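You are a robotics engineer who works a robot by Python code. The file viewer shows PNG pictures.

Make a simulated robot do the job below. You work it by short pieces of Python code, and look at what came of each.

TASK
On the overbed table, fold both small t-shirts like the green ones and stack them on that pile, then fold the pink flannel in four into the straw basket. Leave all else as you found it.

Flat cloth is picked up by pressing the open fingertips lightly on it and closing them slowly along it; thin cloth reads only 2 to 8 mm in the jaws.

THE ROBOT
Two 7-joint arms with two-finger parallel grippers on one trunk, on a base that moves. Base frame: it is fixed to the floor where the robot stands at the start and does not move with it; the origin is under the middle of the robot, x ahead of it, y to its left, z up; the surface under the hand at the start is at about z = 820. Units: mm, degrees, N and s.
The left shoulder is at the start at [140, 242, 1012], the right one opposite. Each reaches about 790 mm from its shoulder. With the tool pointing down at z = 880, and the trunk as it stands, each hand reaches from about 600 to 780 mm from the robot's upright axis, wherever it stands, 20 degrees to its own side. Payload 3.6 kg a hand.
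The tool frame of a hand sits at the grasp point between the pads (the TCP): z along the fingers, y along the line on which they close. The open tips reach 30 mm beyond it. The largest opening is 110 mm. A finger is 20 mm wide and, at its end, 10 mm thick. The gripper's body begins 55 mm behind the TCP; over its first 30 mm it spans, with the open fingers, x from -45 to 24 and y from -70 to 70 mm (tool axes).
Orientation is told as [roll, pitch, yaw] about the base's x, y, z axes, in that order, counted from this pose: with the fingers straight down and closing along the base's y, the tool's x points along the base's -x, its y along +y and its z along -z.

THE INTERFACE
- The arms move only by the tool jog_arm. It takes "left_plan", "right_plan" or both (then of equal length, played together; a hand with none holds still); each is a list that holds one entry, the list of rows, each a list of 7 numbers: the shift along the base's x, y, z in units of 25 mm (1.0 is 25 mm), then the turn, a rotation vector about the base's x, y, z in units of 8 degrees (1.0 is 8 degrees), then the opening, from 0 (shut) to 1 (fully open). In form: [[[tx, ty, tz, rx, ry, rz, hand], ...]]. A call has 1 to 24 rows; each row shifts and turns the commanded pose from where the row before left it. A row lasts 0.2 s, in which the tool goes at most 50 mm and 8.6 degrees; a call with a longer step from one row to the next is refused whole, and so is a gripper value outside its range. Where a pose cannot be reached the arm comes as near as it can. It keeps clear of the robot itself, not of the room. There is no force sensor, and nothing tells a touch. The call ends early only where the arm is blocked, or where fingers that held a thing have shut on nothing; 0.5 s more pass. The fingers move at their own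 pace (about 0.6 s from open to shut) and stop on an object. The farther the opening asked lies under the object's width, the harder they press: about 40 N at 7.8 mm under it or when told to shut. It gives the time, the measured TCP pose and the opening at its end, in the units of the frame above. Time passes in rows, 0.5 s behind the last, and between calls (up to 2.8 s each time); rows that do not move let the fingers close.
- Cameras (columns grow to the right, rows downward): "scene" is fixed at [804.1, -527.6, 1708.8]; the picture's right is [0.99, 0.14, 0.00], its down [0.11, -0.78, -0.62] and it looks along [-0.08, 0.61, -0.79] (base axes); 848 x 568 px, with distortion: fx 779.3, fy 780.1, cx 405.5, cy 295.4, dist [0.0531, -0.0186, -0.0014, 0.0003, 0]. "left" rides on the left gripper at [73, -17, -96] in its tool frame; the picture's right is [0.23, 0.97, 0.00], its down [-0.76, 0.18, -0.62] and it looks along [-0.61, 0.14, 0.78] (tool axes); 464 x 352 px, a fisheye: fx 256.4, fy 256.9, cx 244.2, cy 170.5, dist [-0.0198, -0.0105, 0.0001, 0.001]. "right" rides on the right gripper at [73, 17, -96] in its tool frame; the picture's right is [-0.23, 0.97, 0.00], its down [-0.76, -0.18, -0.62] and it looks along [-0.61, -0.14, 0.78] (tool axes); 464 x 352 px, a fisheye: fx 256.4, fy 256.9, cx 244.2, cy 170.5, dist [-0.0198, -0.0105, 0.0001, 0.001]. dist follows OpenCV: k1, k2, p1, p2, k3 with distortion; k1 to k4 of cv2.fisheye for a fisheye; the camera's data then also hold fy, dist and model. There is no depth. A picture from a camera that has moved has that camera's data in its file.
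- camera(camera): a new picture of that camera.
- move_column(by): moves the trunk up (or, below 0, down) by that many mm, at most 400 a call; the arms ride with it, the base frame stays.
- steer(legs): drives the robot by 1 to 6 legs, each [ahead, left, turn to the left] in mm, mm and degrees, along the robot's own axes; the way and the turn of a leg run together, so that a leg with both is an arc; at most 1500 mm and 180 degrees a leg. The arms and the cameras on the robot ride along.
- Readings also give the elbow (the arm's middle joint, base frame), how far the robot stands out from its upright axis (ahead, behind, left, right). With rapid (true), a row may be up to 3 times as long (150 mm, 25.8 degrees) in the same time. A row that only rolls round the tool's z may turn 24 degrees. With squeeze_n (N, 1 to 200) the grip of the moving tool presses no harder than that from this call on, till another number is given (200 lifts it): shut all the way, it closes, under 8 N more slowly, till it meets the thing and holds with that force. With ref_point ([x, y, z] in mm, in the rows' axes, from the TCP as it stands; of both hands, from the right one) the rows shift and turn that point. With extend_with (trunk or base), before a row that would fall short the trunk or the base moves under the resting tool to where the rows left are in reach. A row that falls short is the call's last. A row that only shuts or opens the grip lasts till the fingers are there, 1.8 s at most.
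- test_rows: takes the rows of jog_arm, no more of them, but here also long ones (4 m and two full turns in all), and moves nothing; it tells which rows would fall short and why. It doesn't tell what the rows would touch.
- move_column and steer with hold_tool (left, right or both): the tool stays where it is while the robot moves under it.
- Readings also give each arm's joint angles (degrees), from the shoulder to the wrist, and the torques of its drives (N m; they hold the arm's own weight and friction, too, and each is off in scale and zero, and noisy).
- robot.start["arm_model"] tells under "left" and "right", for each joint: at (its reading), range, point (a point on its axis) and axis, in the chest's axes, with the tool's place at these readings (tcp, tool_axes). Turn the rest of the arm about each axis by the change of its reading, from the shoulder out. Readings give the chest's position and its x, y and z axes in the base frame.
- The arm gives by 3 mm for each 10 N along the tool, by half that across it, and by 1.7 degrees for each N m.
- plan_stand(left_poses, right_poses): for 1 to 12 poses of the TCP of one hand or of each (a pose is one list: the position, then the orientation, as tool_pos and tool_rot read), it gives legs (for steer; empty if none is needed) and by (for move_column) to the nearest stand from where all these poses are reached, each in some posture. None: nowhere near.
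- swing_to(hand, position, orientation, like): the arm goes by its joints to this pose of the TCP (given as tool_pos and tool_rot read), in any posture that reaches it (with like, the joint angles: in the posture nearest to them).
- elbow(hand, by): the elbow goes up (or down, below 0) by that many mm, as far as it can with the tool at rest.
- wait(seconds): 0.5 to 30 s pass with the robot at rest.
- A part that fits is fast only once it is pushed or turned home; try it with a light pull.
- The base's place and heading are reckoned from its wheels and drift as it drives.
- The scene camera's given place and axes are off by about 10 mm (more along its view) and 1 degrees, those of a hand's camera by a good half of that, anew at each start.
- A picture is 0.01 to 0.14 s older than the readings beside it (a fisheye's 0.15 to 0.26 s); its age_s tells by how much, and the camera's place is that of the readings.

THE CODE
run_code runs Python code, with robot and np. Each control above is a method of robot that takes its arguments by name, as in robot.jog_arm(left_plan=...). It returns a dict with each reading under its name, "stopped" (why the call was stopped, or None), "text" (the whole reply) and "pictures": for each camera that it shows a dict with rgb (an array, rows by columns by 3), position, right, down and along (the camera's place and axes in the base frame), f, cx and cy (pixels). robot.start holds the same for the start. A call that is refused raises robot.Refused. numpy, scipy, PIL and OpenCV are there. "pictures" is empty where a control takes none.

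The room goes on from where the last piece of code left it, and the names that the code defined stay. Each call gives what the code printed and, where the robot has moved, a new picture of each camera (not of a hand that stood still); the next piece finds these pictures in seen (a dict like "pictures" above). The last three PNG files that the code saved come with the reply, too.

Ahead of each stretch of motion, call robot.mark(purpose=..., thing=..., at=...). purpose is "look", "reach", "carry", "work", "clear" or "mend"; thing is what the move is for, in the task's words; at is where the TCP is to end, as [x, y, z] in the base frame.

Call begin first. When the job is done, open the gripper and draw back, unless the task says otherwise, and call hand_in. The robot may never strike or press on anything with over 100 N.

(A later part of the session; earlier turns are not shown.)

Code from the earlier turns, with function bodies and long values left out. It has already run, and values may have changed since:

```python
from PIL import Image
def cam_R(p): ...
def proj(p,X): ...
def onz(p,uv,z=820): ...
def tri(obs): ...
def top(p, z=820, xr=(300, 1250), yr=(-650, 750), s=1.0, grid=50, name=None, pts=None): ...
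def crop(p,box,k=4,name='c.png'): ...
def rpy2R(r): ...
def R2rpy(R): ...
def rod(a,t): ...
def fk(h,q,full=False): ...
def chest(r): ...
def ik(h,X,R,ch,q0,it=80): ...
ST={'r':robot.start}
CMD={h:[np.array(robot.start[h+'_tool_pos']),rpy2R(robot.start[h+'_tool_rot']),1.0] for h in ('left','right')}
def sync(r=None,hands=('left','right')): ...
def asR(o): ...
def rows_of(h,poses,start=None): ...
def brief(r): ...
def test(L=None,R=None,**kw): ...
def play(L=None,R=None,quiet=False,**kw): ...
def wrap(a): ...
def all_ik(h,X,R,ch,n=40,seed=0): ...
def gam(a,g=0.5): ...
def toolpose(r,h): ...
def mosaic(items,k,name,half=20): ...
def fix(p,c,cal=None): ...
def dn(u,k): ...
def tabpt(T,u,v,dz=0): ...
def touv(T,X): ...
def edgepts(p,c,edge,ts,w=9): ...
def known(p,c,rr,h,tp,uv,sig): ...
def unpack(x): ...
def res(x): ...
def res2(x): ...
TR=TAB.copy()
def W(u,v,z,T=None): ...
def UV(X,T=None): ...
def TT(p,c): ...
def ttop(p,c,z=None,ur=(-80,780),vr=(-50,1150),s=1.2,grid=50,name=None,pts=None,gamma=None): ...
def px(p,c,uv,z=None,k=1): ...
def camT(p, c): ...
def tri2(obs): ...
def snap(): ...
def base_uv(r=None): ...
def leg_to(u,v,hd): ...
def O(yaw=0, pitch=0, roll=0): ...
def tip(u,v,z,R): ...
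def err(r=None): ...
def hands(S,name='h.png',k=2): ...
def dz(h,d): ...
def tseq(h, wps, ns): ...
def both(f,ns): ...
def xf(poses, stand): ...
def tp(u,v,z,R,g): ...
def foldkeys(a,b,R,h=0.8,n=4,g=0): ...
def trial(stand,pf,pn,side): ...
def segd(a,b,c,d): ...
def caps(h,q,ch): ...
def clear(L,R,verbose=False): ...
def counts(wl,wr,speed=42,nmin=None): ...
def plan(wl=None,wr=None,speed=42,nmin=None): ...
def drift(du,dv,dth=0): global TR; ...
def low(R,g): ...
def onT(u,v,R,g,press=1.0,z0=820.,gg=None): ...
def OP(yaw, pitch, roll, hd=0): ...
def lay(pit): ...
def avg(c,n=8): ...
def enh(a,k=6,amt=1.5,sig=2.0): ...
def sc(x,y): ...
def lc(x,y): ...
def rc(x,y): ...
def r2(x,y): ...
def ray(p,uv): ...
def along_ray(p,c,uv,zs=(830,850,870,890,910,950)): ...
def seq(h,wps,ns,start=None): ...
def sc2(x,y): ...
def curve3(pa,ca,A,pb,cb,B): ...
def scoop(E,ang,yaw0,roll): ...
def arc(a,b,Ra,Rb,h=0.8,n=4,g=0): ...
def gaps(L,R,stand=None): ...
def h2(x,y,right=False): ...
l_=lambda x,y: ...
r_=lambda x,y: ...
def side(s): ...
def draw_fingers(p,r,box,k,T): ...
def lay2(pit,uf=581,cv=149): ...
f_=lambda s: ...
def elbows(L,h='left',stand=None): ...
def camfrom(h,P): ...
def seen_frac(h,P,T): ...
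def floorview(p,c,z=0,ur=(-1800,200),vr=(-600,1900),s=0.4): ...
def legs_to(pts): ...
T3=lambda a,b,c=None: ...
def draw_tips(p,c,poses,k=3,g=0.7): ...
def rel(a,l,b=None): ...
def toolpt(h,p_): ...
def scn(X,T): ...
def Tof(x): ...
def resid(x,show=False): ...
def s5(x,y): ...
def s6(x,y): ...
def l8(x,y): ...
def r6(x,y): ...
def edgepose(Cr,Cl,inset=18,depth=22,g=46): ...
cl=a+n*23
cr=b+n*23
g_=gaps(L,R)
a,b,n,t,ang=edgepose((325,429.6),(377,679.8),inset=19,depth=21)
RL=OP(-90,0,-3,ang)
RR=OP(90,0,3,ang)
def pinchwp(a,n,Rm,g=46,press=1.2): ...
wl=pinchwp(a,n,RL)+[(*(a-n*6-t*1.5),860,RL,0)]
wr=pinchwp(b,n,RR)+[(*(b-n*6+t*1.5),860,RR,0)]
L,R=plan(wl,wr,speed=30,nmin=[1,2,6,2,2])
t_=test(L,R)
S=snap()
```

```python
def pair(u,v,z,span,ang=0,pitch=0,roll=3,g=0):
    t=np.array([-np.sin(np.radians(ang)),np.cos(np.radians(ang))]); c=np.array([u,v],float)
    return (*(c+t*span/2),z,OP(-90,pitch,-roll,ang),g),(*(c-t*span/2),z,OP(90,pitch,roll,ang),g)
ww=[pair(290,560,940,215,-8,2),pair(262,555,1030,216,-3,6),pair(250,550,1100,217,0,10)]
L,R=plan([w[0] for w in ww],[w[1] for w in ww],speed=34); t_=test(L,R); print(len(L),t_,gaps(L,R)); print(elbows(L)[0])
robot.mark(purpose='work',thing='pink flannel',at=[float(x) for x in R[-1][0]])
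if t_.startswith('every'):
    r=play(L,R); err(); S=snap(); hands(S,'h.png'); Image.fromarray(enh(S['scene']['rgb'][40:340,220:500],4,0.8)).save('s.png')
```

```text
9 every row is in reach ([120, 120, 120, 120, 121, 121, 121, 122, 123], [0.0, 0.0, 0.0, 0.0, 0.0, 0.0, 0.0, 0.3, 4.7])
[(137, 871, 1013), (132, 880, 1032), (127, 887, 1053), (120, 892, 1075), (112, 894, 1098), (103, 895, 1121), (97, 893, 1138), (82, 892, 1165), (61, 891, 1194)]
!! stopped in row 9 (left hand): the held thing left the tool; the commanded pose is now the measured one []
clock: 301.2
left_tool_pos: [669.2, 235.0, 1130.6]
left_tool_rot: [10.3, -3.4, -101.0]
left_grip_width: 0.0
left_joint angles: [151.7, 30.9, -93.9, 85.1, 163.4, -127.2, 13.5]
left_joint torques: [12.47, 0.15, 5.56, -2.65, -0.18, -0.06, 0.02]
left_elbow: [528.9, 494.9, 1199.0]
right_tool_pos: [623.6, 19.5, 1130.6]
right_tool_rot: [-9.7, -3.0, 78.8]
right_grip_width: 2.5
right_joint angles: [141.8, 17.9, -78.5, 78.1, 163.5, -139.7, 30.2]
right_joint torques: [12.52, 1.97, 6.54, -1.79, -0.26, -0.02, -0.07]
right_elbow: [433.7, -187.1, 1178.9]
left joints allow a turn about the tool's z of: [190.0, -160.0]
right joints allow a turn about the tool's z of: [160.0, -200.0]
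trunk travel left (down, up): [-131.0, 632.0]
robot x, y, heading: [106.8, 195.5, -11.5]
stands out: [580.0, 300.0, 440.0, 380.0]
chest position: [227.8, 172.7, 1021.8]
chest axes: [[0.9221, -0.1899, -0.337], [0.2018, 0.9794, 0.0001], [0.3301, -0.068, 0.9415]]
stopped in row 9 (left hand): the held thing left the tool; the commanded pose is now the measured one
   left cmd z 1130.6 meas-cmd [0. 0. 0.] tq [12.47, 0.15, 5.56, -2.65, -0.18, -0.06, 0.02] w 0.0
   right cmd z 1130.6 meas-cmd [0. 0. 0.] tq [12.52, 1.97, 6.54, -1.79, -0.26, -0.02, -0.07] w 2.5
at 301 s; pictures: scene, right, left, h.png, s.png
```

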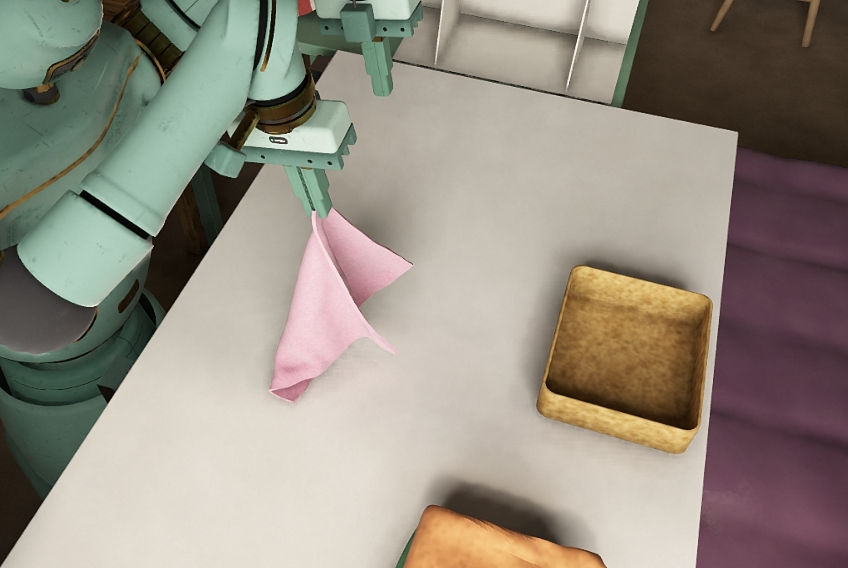

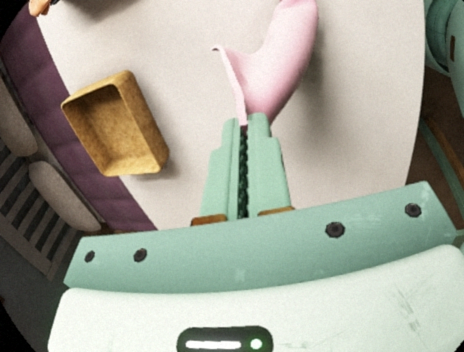

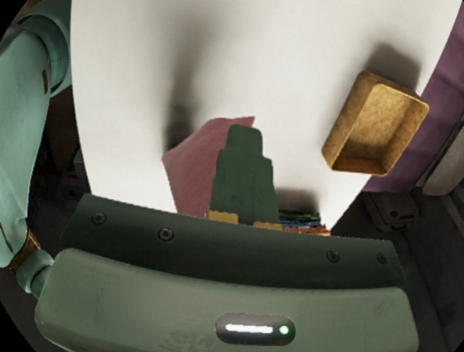

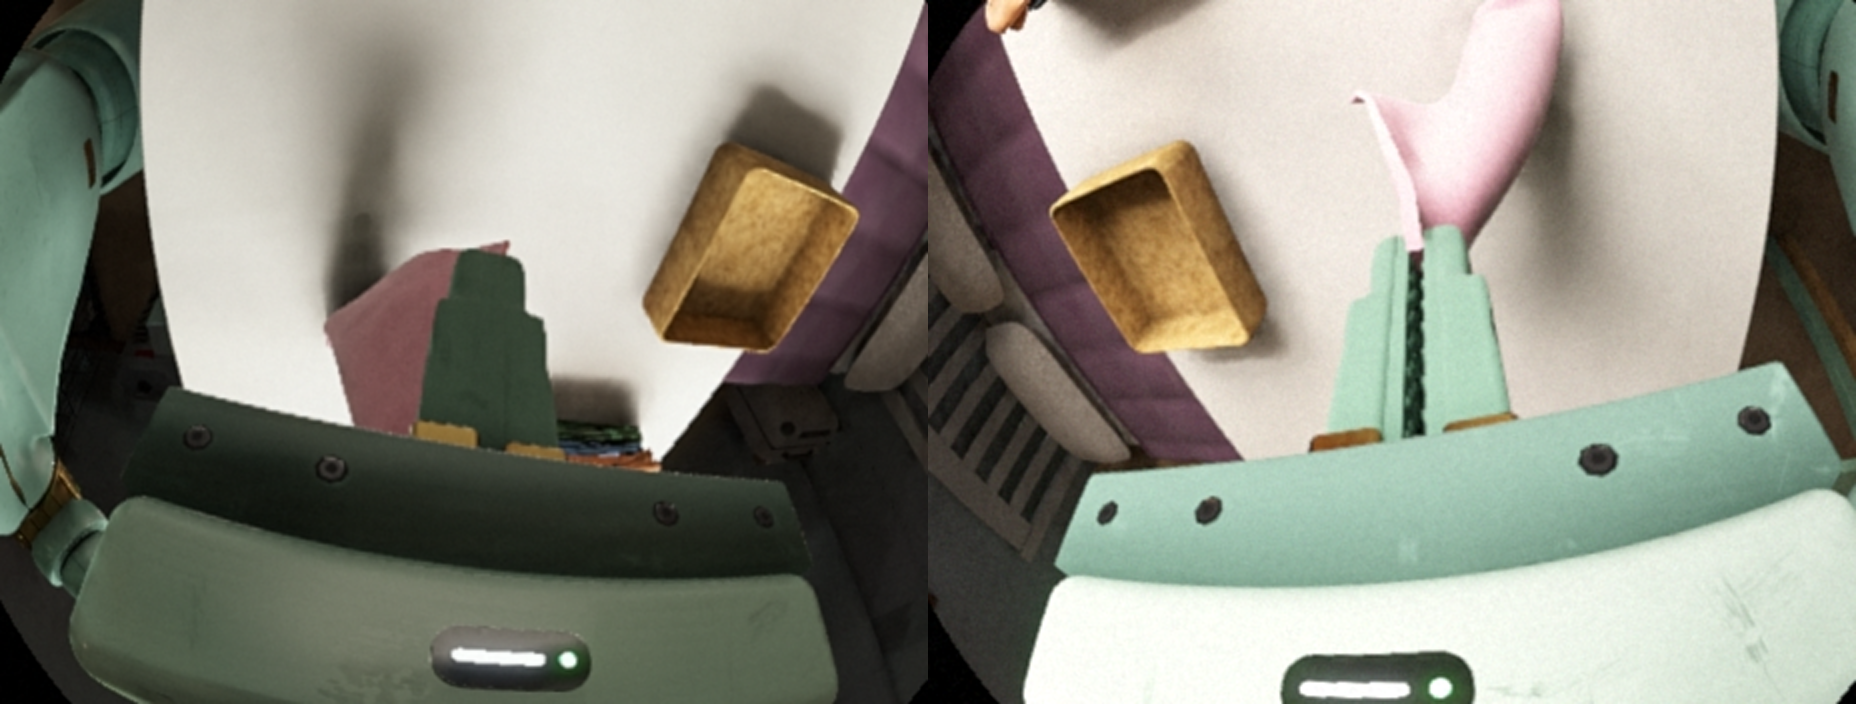

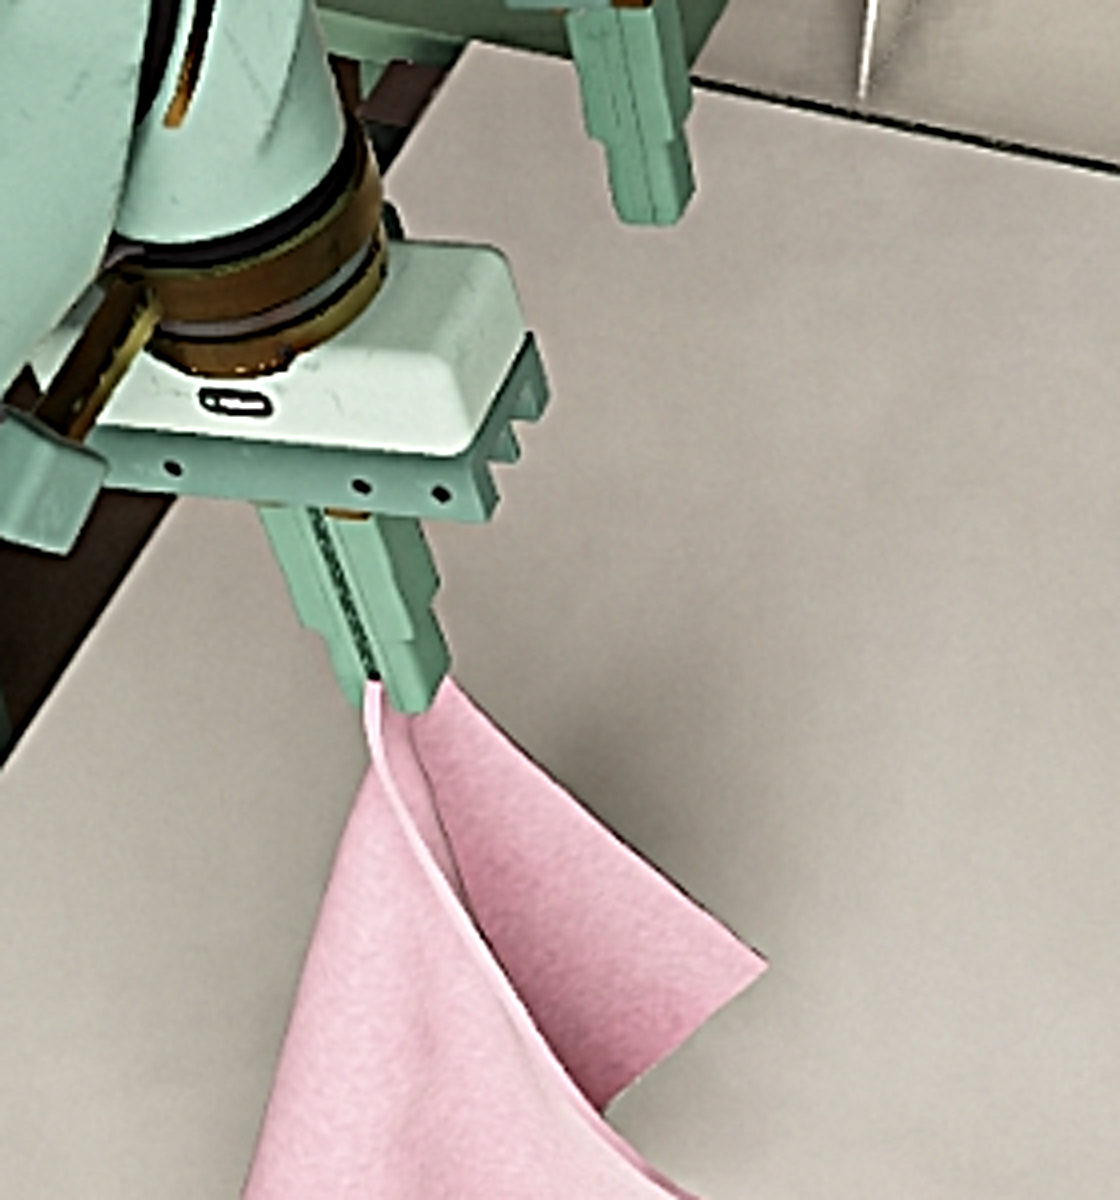

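```python
pS=avg('scene',3); pL=avg('left',6); pR=avg('right',4)
Image.fromarray(enh(pS['rgb'][180:420,240:450],5,1.0)).save('s.png')
Image.fromarray(enh(gam(pL['rgb'][90:240,140:300],0.7),6,1.0)).save('l.png')
Image.fromarray(enh(pR['rgb'][0:160,170:350],6,0.8)).save('r.png')
```

```text
at 304 s; pictures: s.png, l.png, r.png
```

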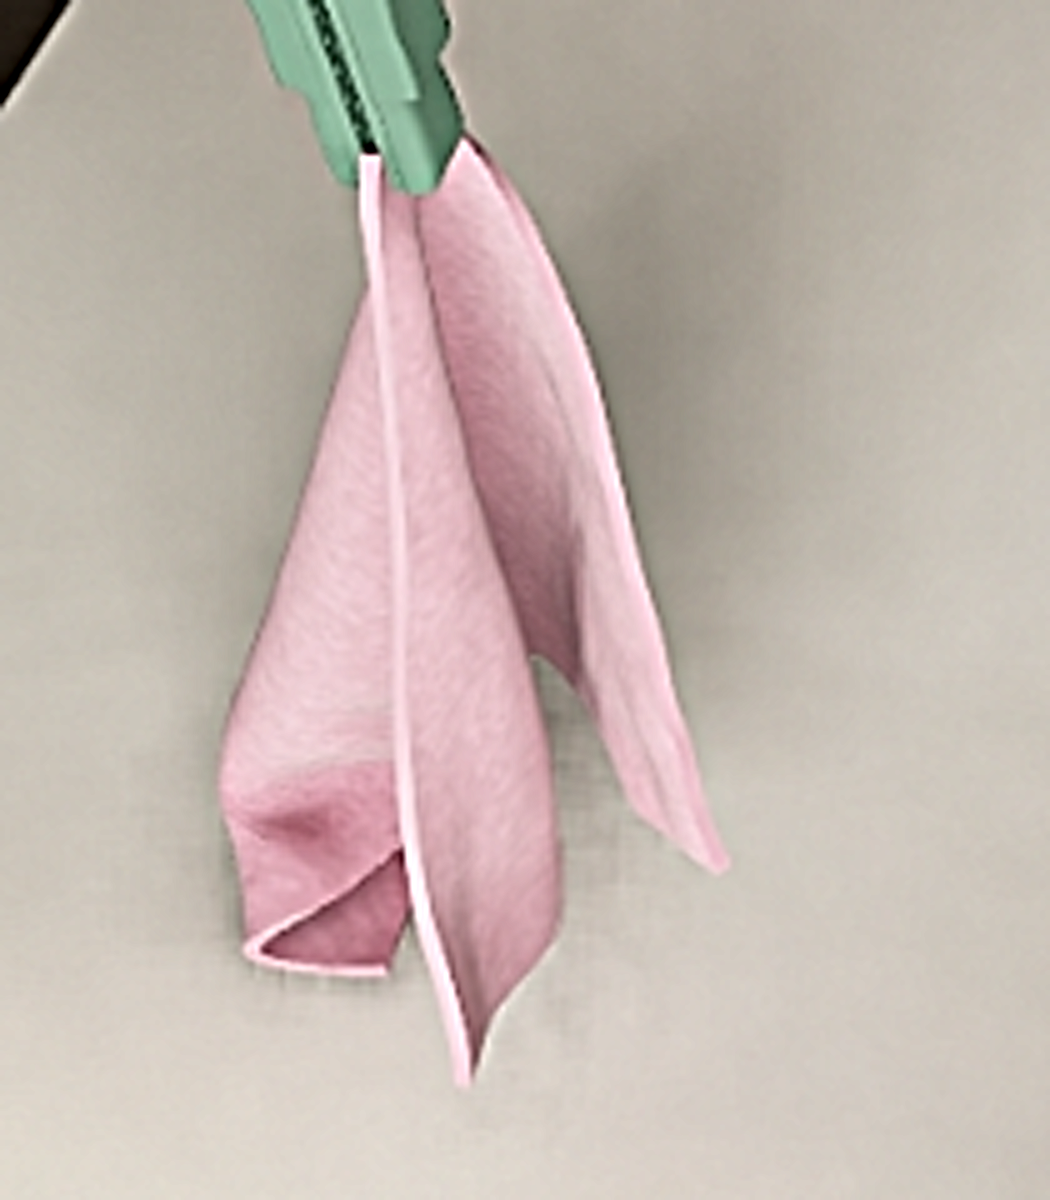

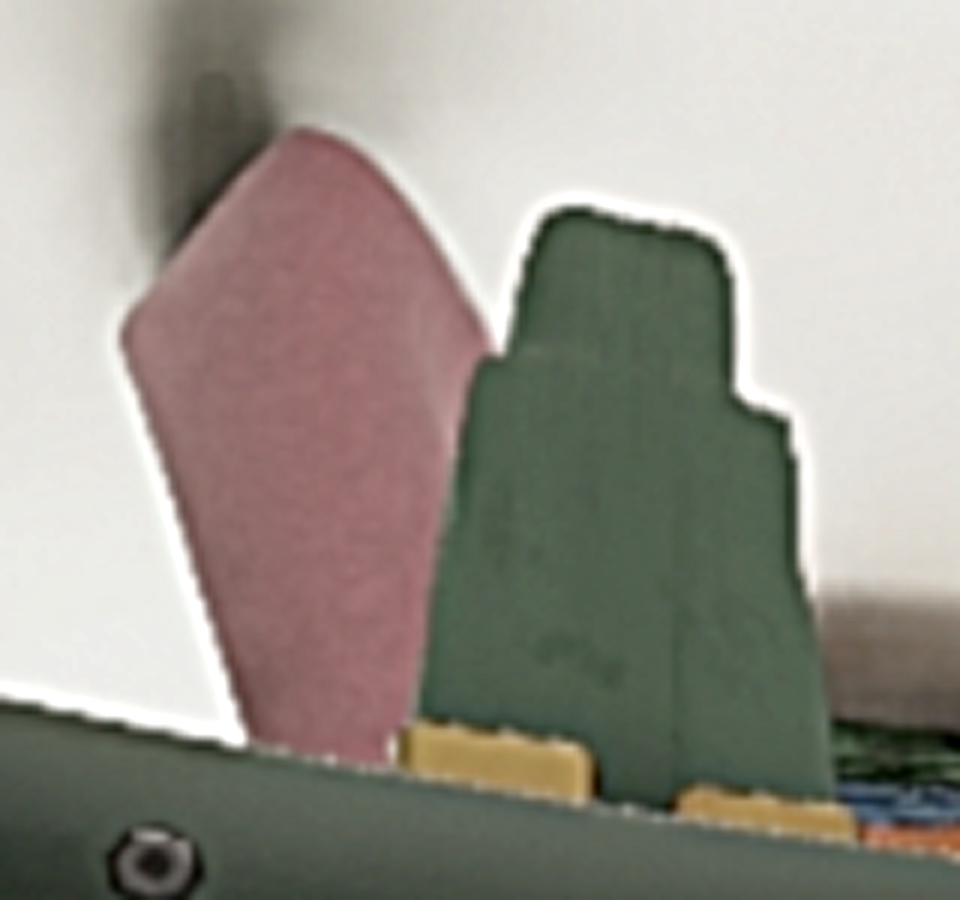

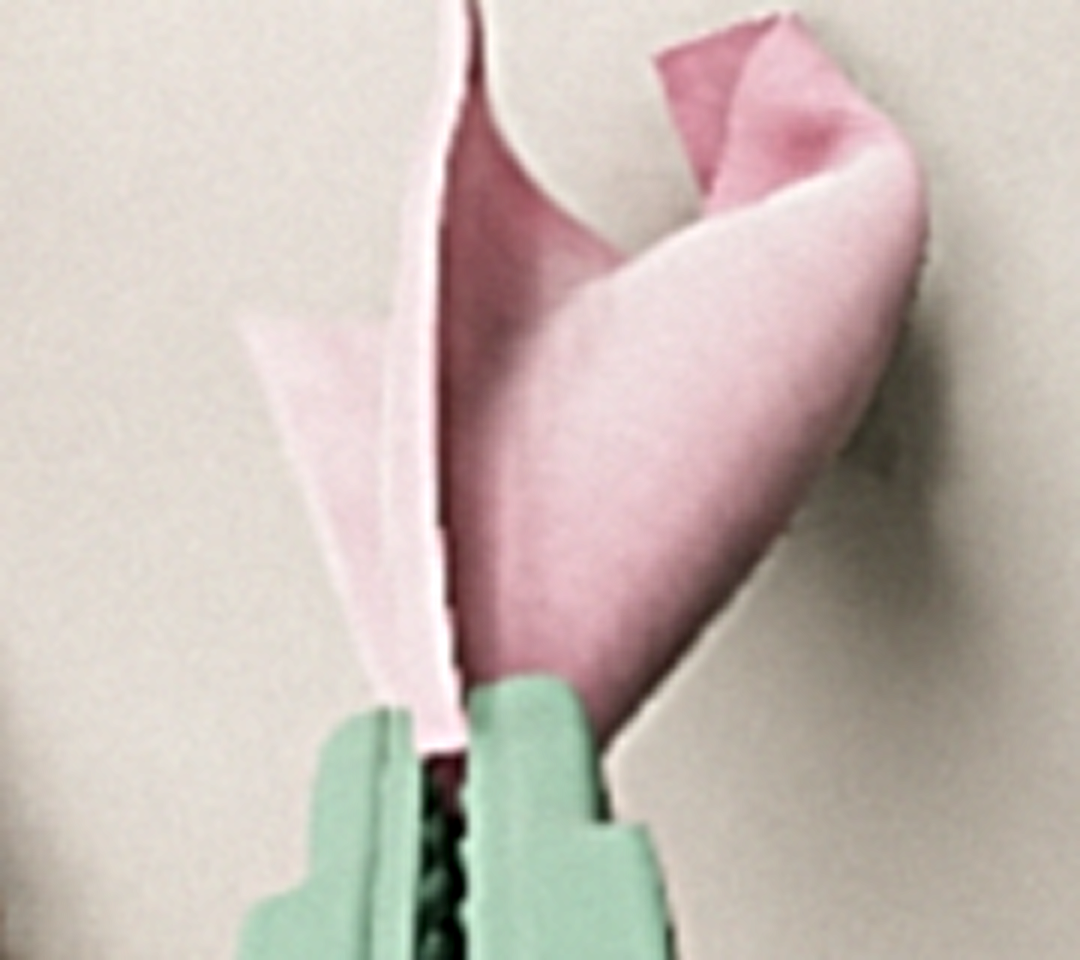

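```python
S=snap()
Image.fromarray(np.hstack([enh(S['scene']['rgb'][200:420,260:420],4,1.0),enh(S['right']['rgb'][0:220,170:350],4,0.8)])).save('s.png')
def s5(x,y): return (np.array([x,y])+0.5)/5-0.5+[240,180]
def r6(x,y): return (np.array([x,y])+0.5)/6-0.5+[170,0]
print('A2',tri2([(pS,'scene',s5(722,870)),(pR,'right',r6(238,318))]))
print('B',tri2([(pS,'scene',s5(388,972)),(pR,'right',r6(655,57))]))
print('fold',tri2([(pS,'scene',s5(248,952)),(pR,'right',r6(790,12))]))
for h in ('left','right'):
    print(h,[j['range'] for j in robot.start['arm_model'][h]['joints']] if 'joints' in robot.start['arm_model'][h] else robot.start['arm_model'][h].keys())
for h in ('left','right'): X=CMD[h][0]+30*CMD[h][1][:,2]; print(UV(X),X[2],CMD[h][2])
```

```text
A2 (array([332.6, 439.6, 879.1]), [9.2, 9.2])
B (array([236. , 416.3, 805.1]), [0.7, 0.7])
fold (array([199.2, 408.4, 809.1]), [0.2, 0.2])
left dict_keys(['at', 'range', 'point', 'axis', 'slides', 'tcp', 'tool_axes'])
right dict_keys(['at', 'range', 'point', 'axis', 'slides', 'tcp', 'tool_axes'])
[251.8 659.7] 1101.1354030710936 0.0
[249.2 442.7] 1101.0694220977348 0.0
at 307 s; pictures: s.png
```

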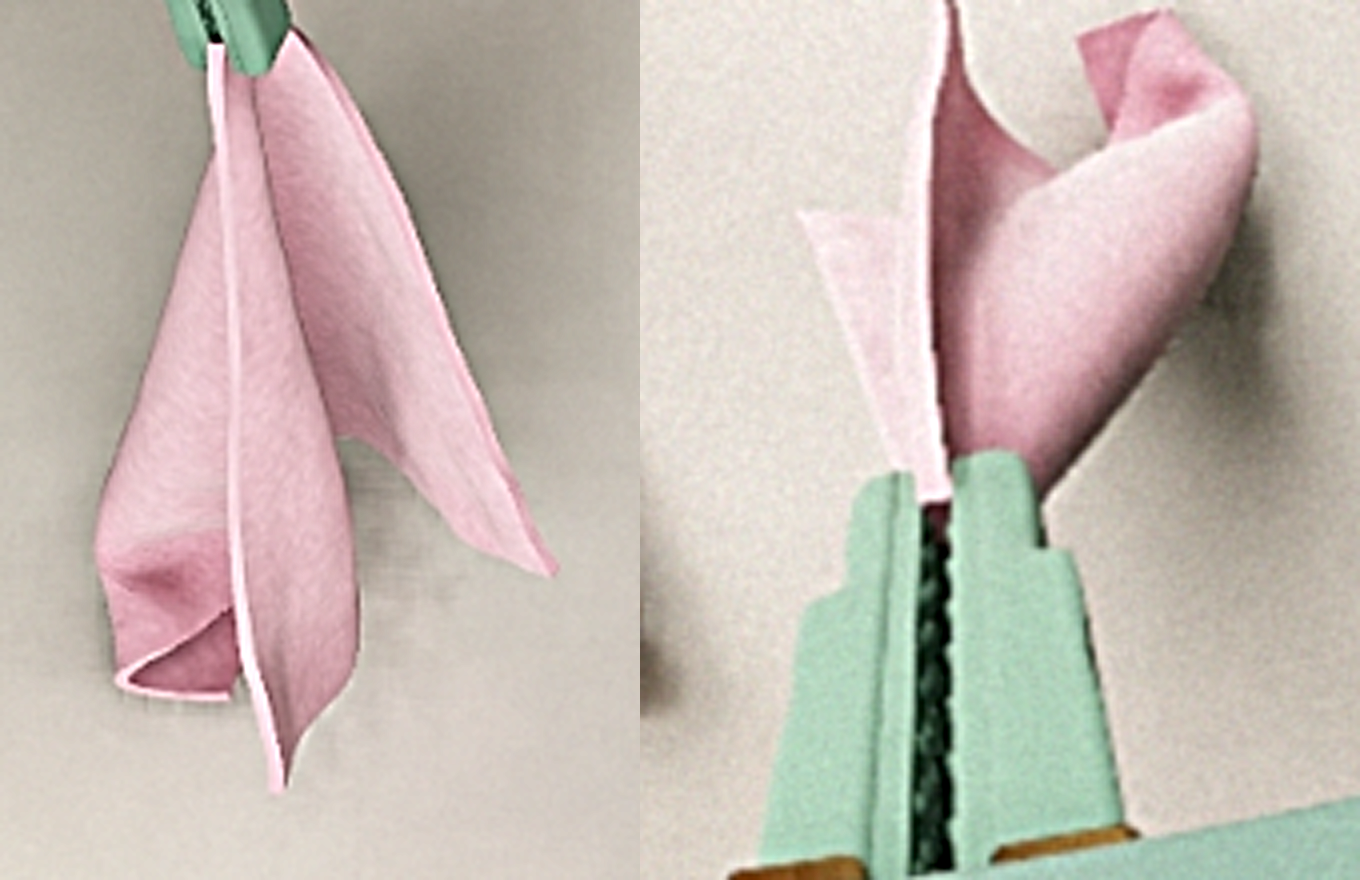

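```python
wr=[(243,425,1045,OP(90,6,5,-6),0),(225,350,955,OP(90,2,10,-16),0),(205,272,875,OP(90,0,14,-25),0),(191,228,852,OP(90,0,16,-28),0)]
wl=[(262,645,1060,OP(-90,6,-5,-5),30),(285,590,1000,OP(-90,3,-7,-13),56),(308,520,940,OP(-90,0,-9,-22),56),(322,470,900,OP(-90,0,-10,-28),56)]
L,R=plan(wl,wr,speed=34); t_=test(L,R); g_=gaps(L,R); print(len(L),t_,g_); print(elbows(L)[1],elbows(R,'right')[1])
if t_.startswith('every') and min(g_[0])>40:
    robot.mark(purpose='mend',thing='pink flannel',at=[float(x) for x in L[-1][0]])
    r=play(L,R); err(); S=snap(); hands(S,'h.png'); ttop(S['scene'],'scene',z=823,ur=(50,500),vr=(150,700),s=2,name='t.png')
```

```text
12 every row is in reach ([129, 137, 148, 159, 172, 184, 194, 204, 214, 224, 230, 236], [0.7, 0.0, 0.0, 0.0, 0.0, 0.0, 0.0, 0.0, 0.0, 0.0, 0.0, 0.1])
[ 118.   -1.  -82.   53.  141. -119.  -22.] [  98.   73.  -66.  123.  130. -104.   20.]
t 310.5 stopped None base [106.8, 195.5, -11.5] trunk [-131.0, 632.0]
  left [709.1, 36.6, 928.7] [-0.2, -10.0, -129.4] w 55.9 q [118.2, -1.2, -83.9, 52.6, 141.7, -117.4, -22.6] elb [588.0, 308.9, 1060.9]
  right [523.5, -185.1, 880.2] [-0.2, -16.0, 50.7] w 2.5 q [98.4, 73.7, -67.6, 123.7, 129.4, -103.5, 20.1] elb [248.8, -377.2, 1001.1]
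   left cmd z 929.5 meas-cmd [ 0.2   0.09 -0.84] tq [18.42, 1.64, 5.74, 0.59, 0.1, 0.13, 0.01] w 55.9
   right cmd z 880.8 meas-cmd [-0.76  0.28 -0.64] tq [8.31, 2.61, 7.7, -0.11, -0.02, 0.28, 0.08] w 2.5
at 311 s; pictures: scene, right, left, h.png, t.png
```

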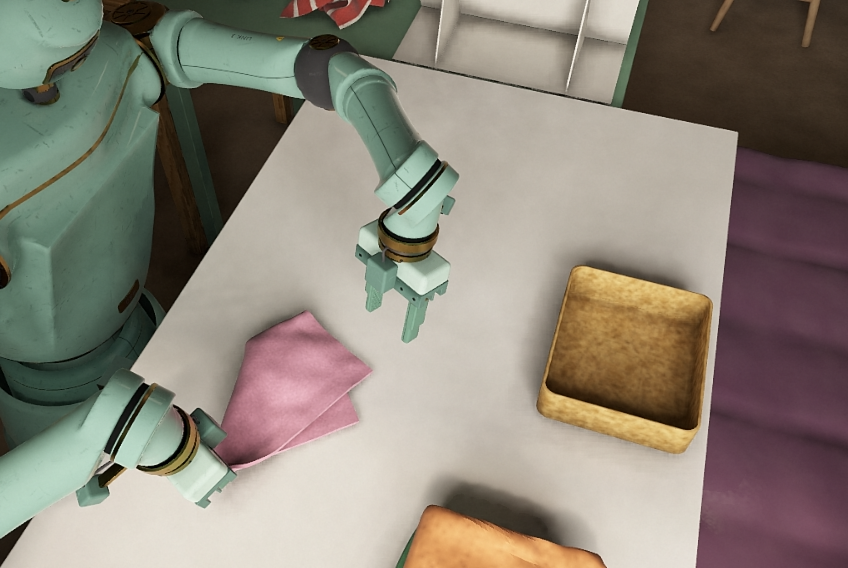

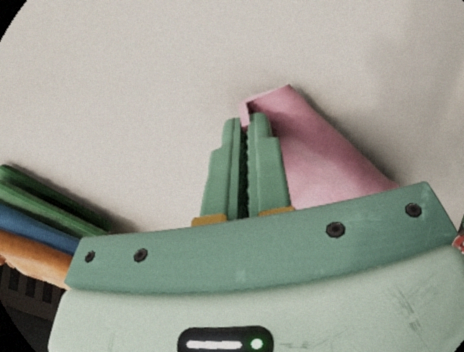

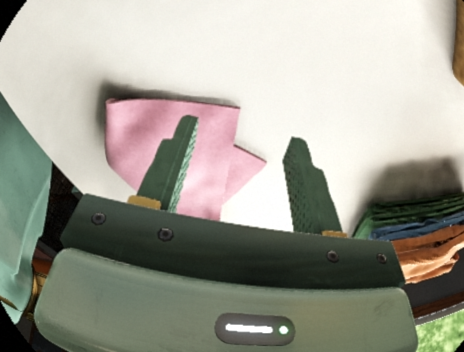

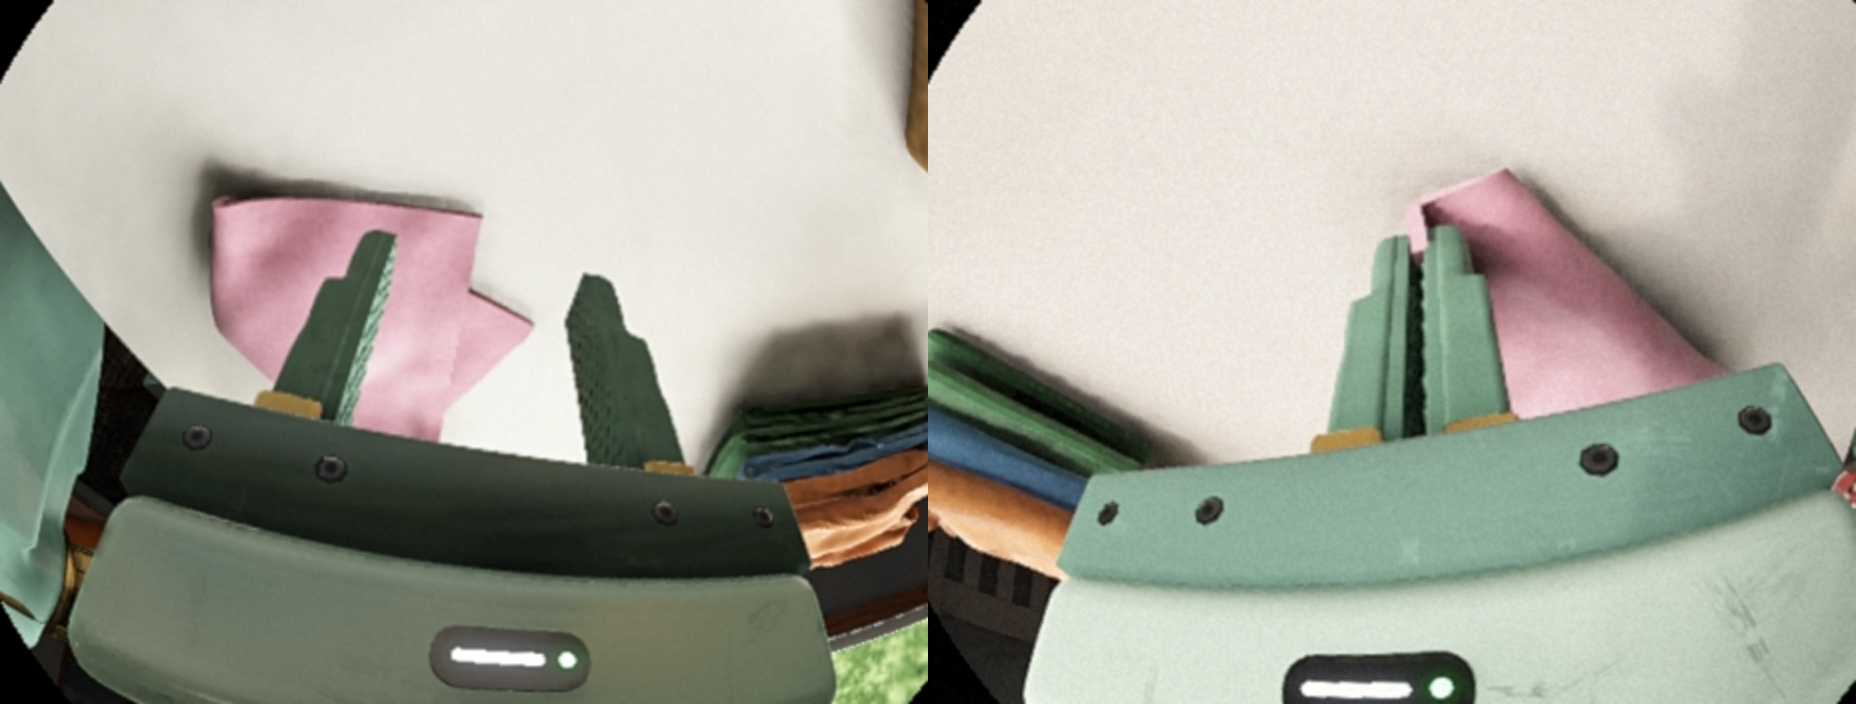

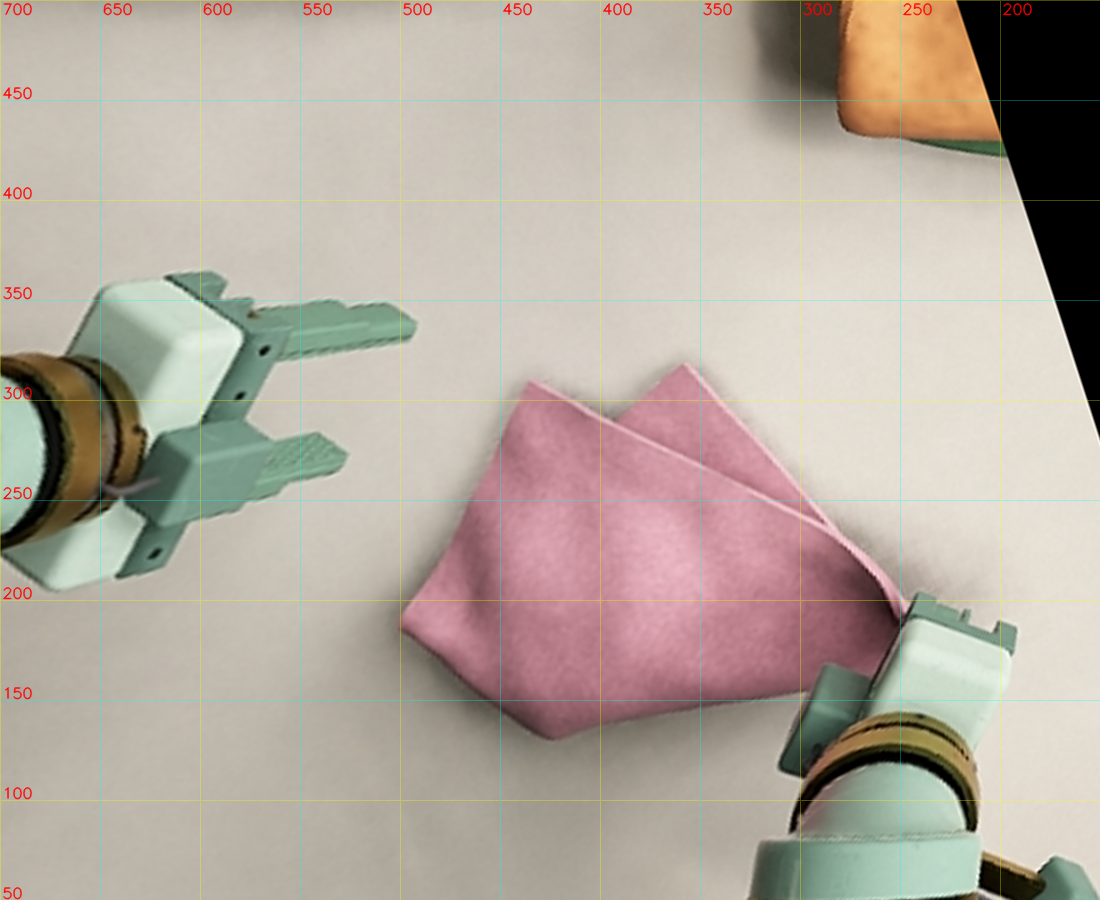

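```python
print(px(S['left'],'left',[h2(482,215,False),h2(470,290,False),h2(445,410,False),h2(532,323,False),h2(380,203,False)],823))
A2=px(S['left'],'left',[h2(482,215,False)],823)[0]; E2=px(S['left'],'left',[h2(445,410,False)],825)[0]
t=(A2-E2)/np.linalg.norm(A2-E2); n=np.array([t[1],-t[0]]); ang=np.degrees(np.arctan2(n[1],n[0])); print(A2,ang)
a=A2-t*19-n*27; RL=OP(-90,0,-4,ang); g=52
wl=[(*(a+n*g/2+t*3),850,RL,g),(*(a+n*g/2),834,RL,g),onT(*(a+n*g/2),RL,g,1.6)]
L,R=plan(wl,None,speed=32,nmin=[2,1,2]); t_=test(L,None); print(len(L),t_)
Image.fromarray(draw_tips(S['left'],'left',[L[-1]],3)).save('l.png')
if t_.startswith('every'):
    robot.mark(purpose='mend',thing='pink flannel',at=[float(x) for x in L[-1][0]])
    r=play(L,None); err(); S=snap(); Image.fromarray(enh(gam(S['left']['rgb'],0.7),3,0.8)).save('l2.png')
```

```text
[[308.9 443.8]
 [289.8 400.8]
 [240.2 299.9]
 [315.5 369.8]
 [265.8 462.6]]
[308.9 443.8] -25.549913532705062
6 every row is in reach
t 315.0 stopped None base [106.8, 195.5, -11.5] trunk [-131.0, 632.0]
  left [676.0, -3.7, 851.1] [-0.1, -4.1, -126.8] w 53.1 q [112.1, -7.2, -88.8, 55.7, 129.8, -108.9, -17.1] elb [580.1, 277.0, 1026.0]
  right [523.5, -185.0, 880.9] [-0.2, -16.0, 50.7] w 2.5 q [98.5, 73.5, -67.7, 123.6, 129.5, -103.6, 20.2] elb [249.8, -376.1, 1001.0]
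   left cmd z 849.0 meas-cmd [-0.64 -0.16  2.11] tq [15.3, 0.81, 4.08, -0.02, -0.2, -0.07, 0.0] w 53.1
   right cmd z 880.8 meas-cmd [-0.76  0.38  0.06] tq [8.39, 2.04, 7.39, -0.2, 0.07, 0.23, 0.05] w 2.5
at 315 s; pictures: scene, left, l.png, l2.png
```

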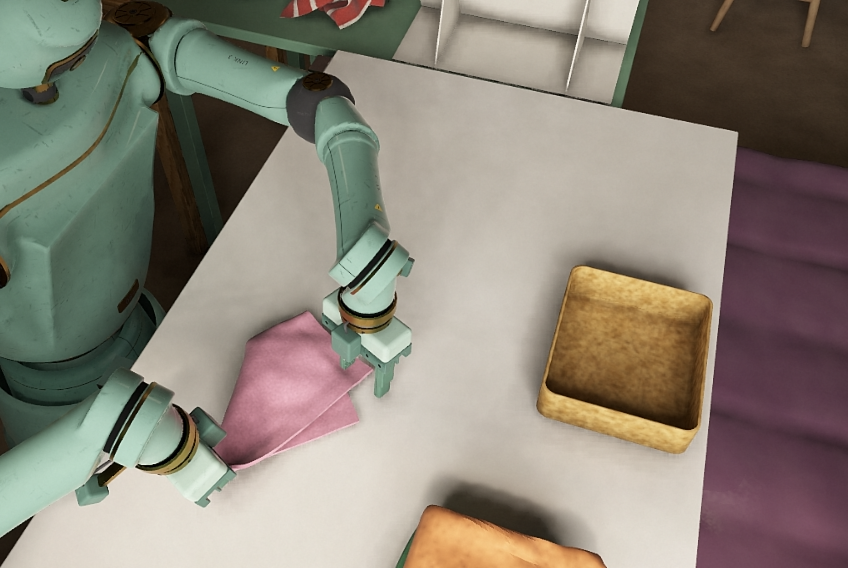

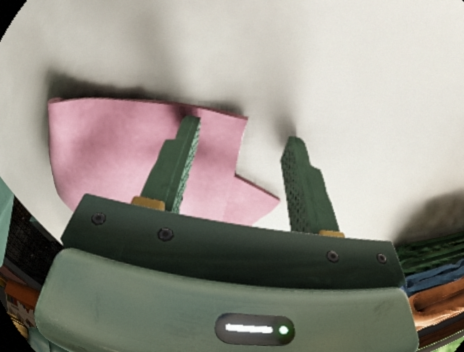

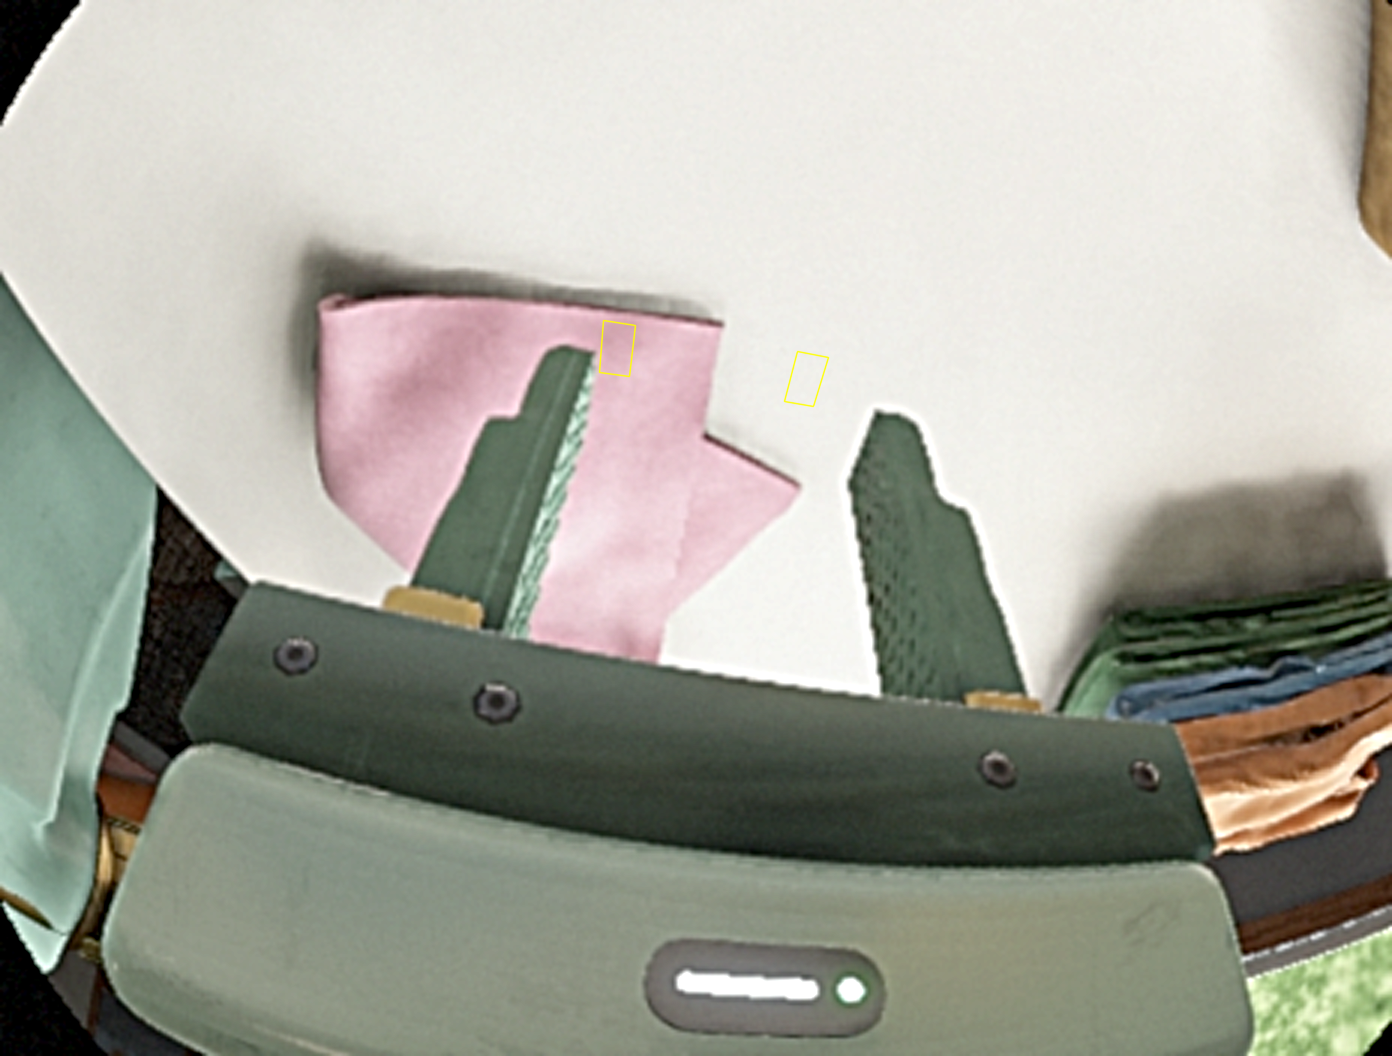

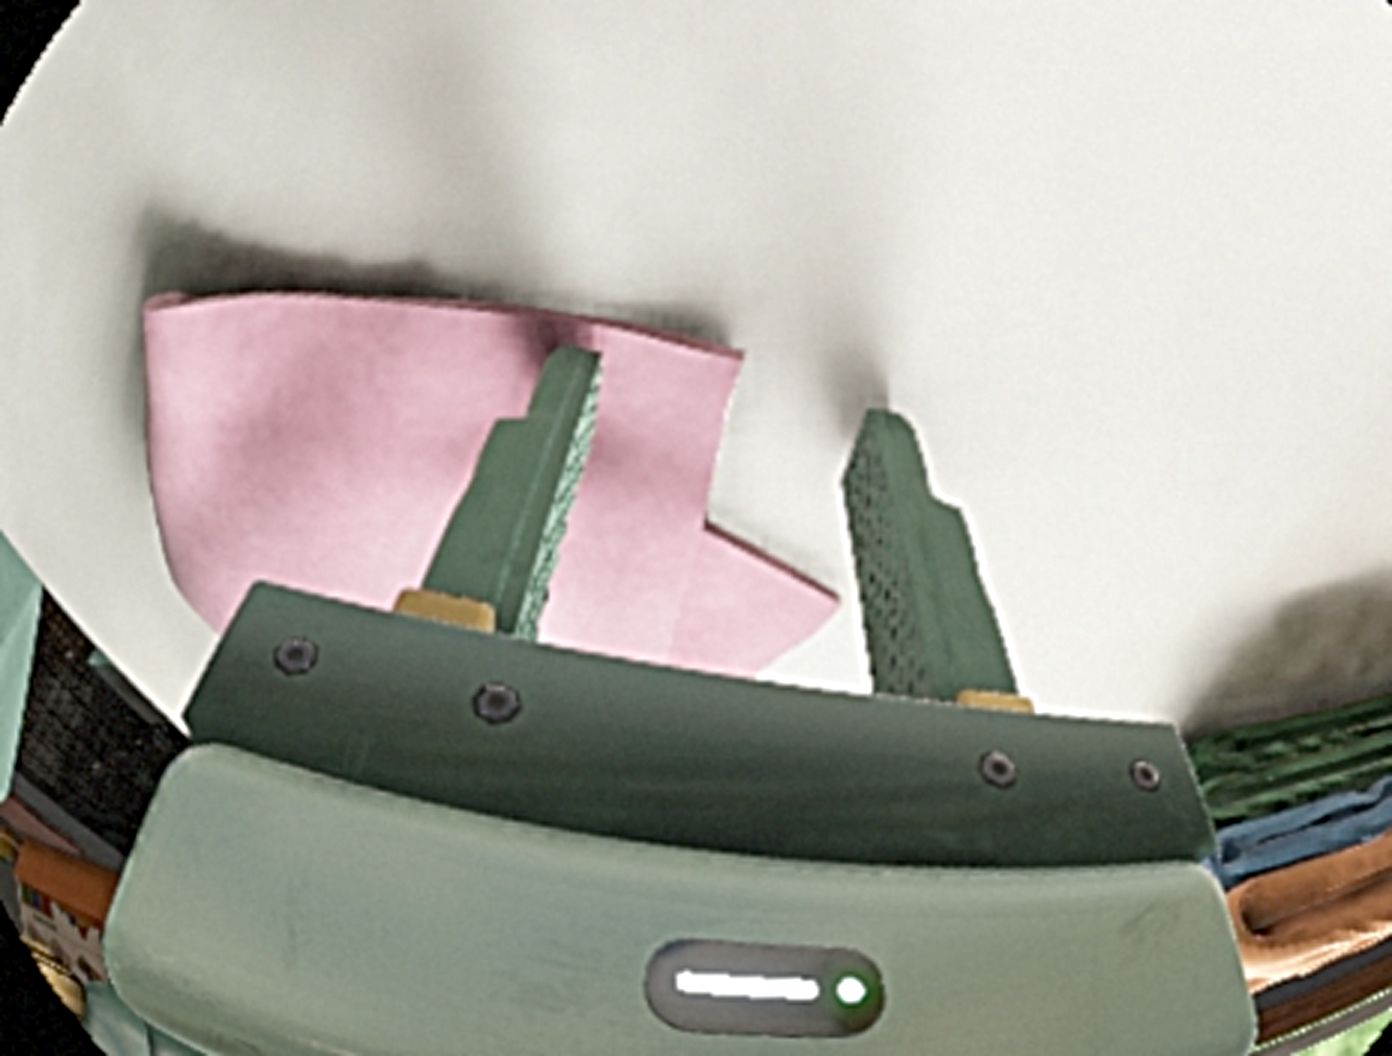

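```python
wl=[onT(*(a+n*1.5),RL,3,1.6,gg=0),onT(*(a+n*1.5),RL,3,0.8,gg=0),(*(a-n*2-t*5),852,RL,0)]
L,R=plan(wl,None,speed=30,nmin=[7,2,2]); r=play(L,None,squeeze_n=35); err(); S=snap()
Image.fromarray(np.hstack([enh(gam(S['left']['rgb'][60:220,160:320],0.7),5,0.8),enh(gam(S['right']['rgb'][60:220,160:320],0.7),5,0.8)])).save('l.png')
Image.fromarray(enh(S['scene']['rgb'][290:520,180:420],4,1.0)).save('s.png')
```

```text
t 317.5 stopped None base [106.8, 195.5, -11.5] trunk [-131.0, 632.0]
  left [651.0, 9.6, 882.2] [0.1, -3.9, -126.9] w 3.8 q [117.3, -2.7, -90.1, 67.1, 135.0, -109.1, -10.2] elb [587.0, 300.1, 1051.8]
  right [523.9, -185.0, 880.9] [-0.2, -16.0, 50.7] w 2.5 q [98.7, 73.5, -67.6, 123.7, 129.7, -103.8, 20.3] elb [250.0, -377.2, 1000.1]
   left cmd z 881.9 meas-cmd [-0.25  0.33  0.27] tq [16.91, 1.44, 6.37, -0.62, 0.15, -0.16, -0.06] w 3.8
   right cmd z 880.8 meas-cmd [-0.36  0.38  0.06] tq [8.35, 2.44, 7.43, -0.15, 0.06, 0.25, 0.05] w 2.5
at 318 s; pictures: scene, left, l.png, s.png
```

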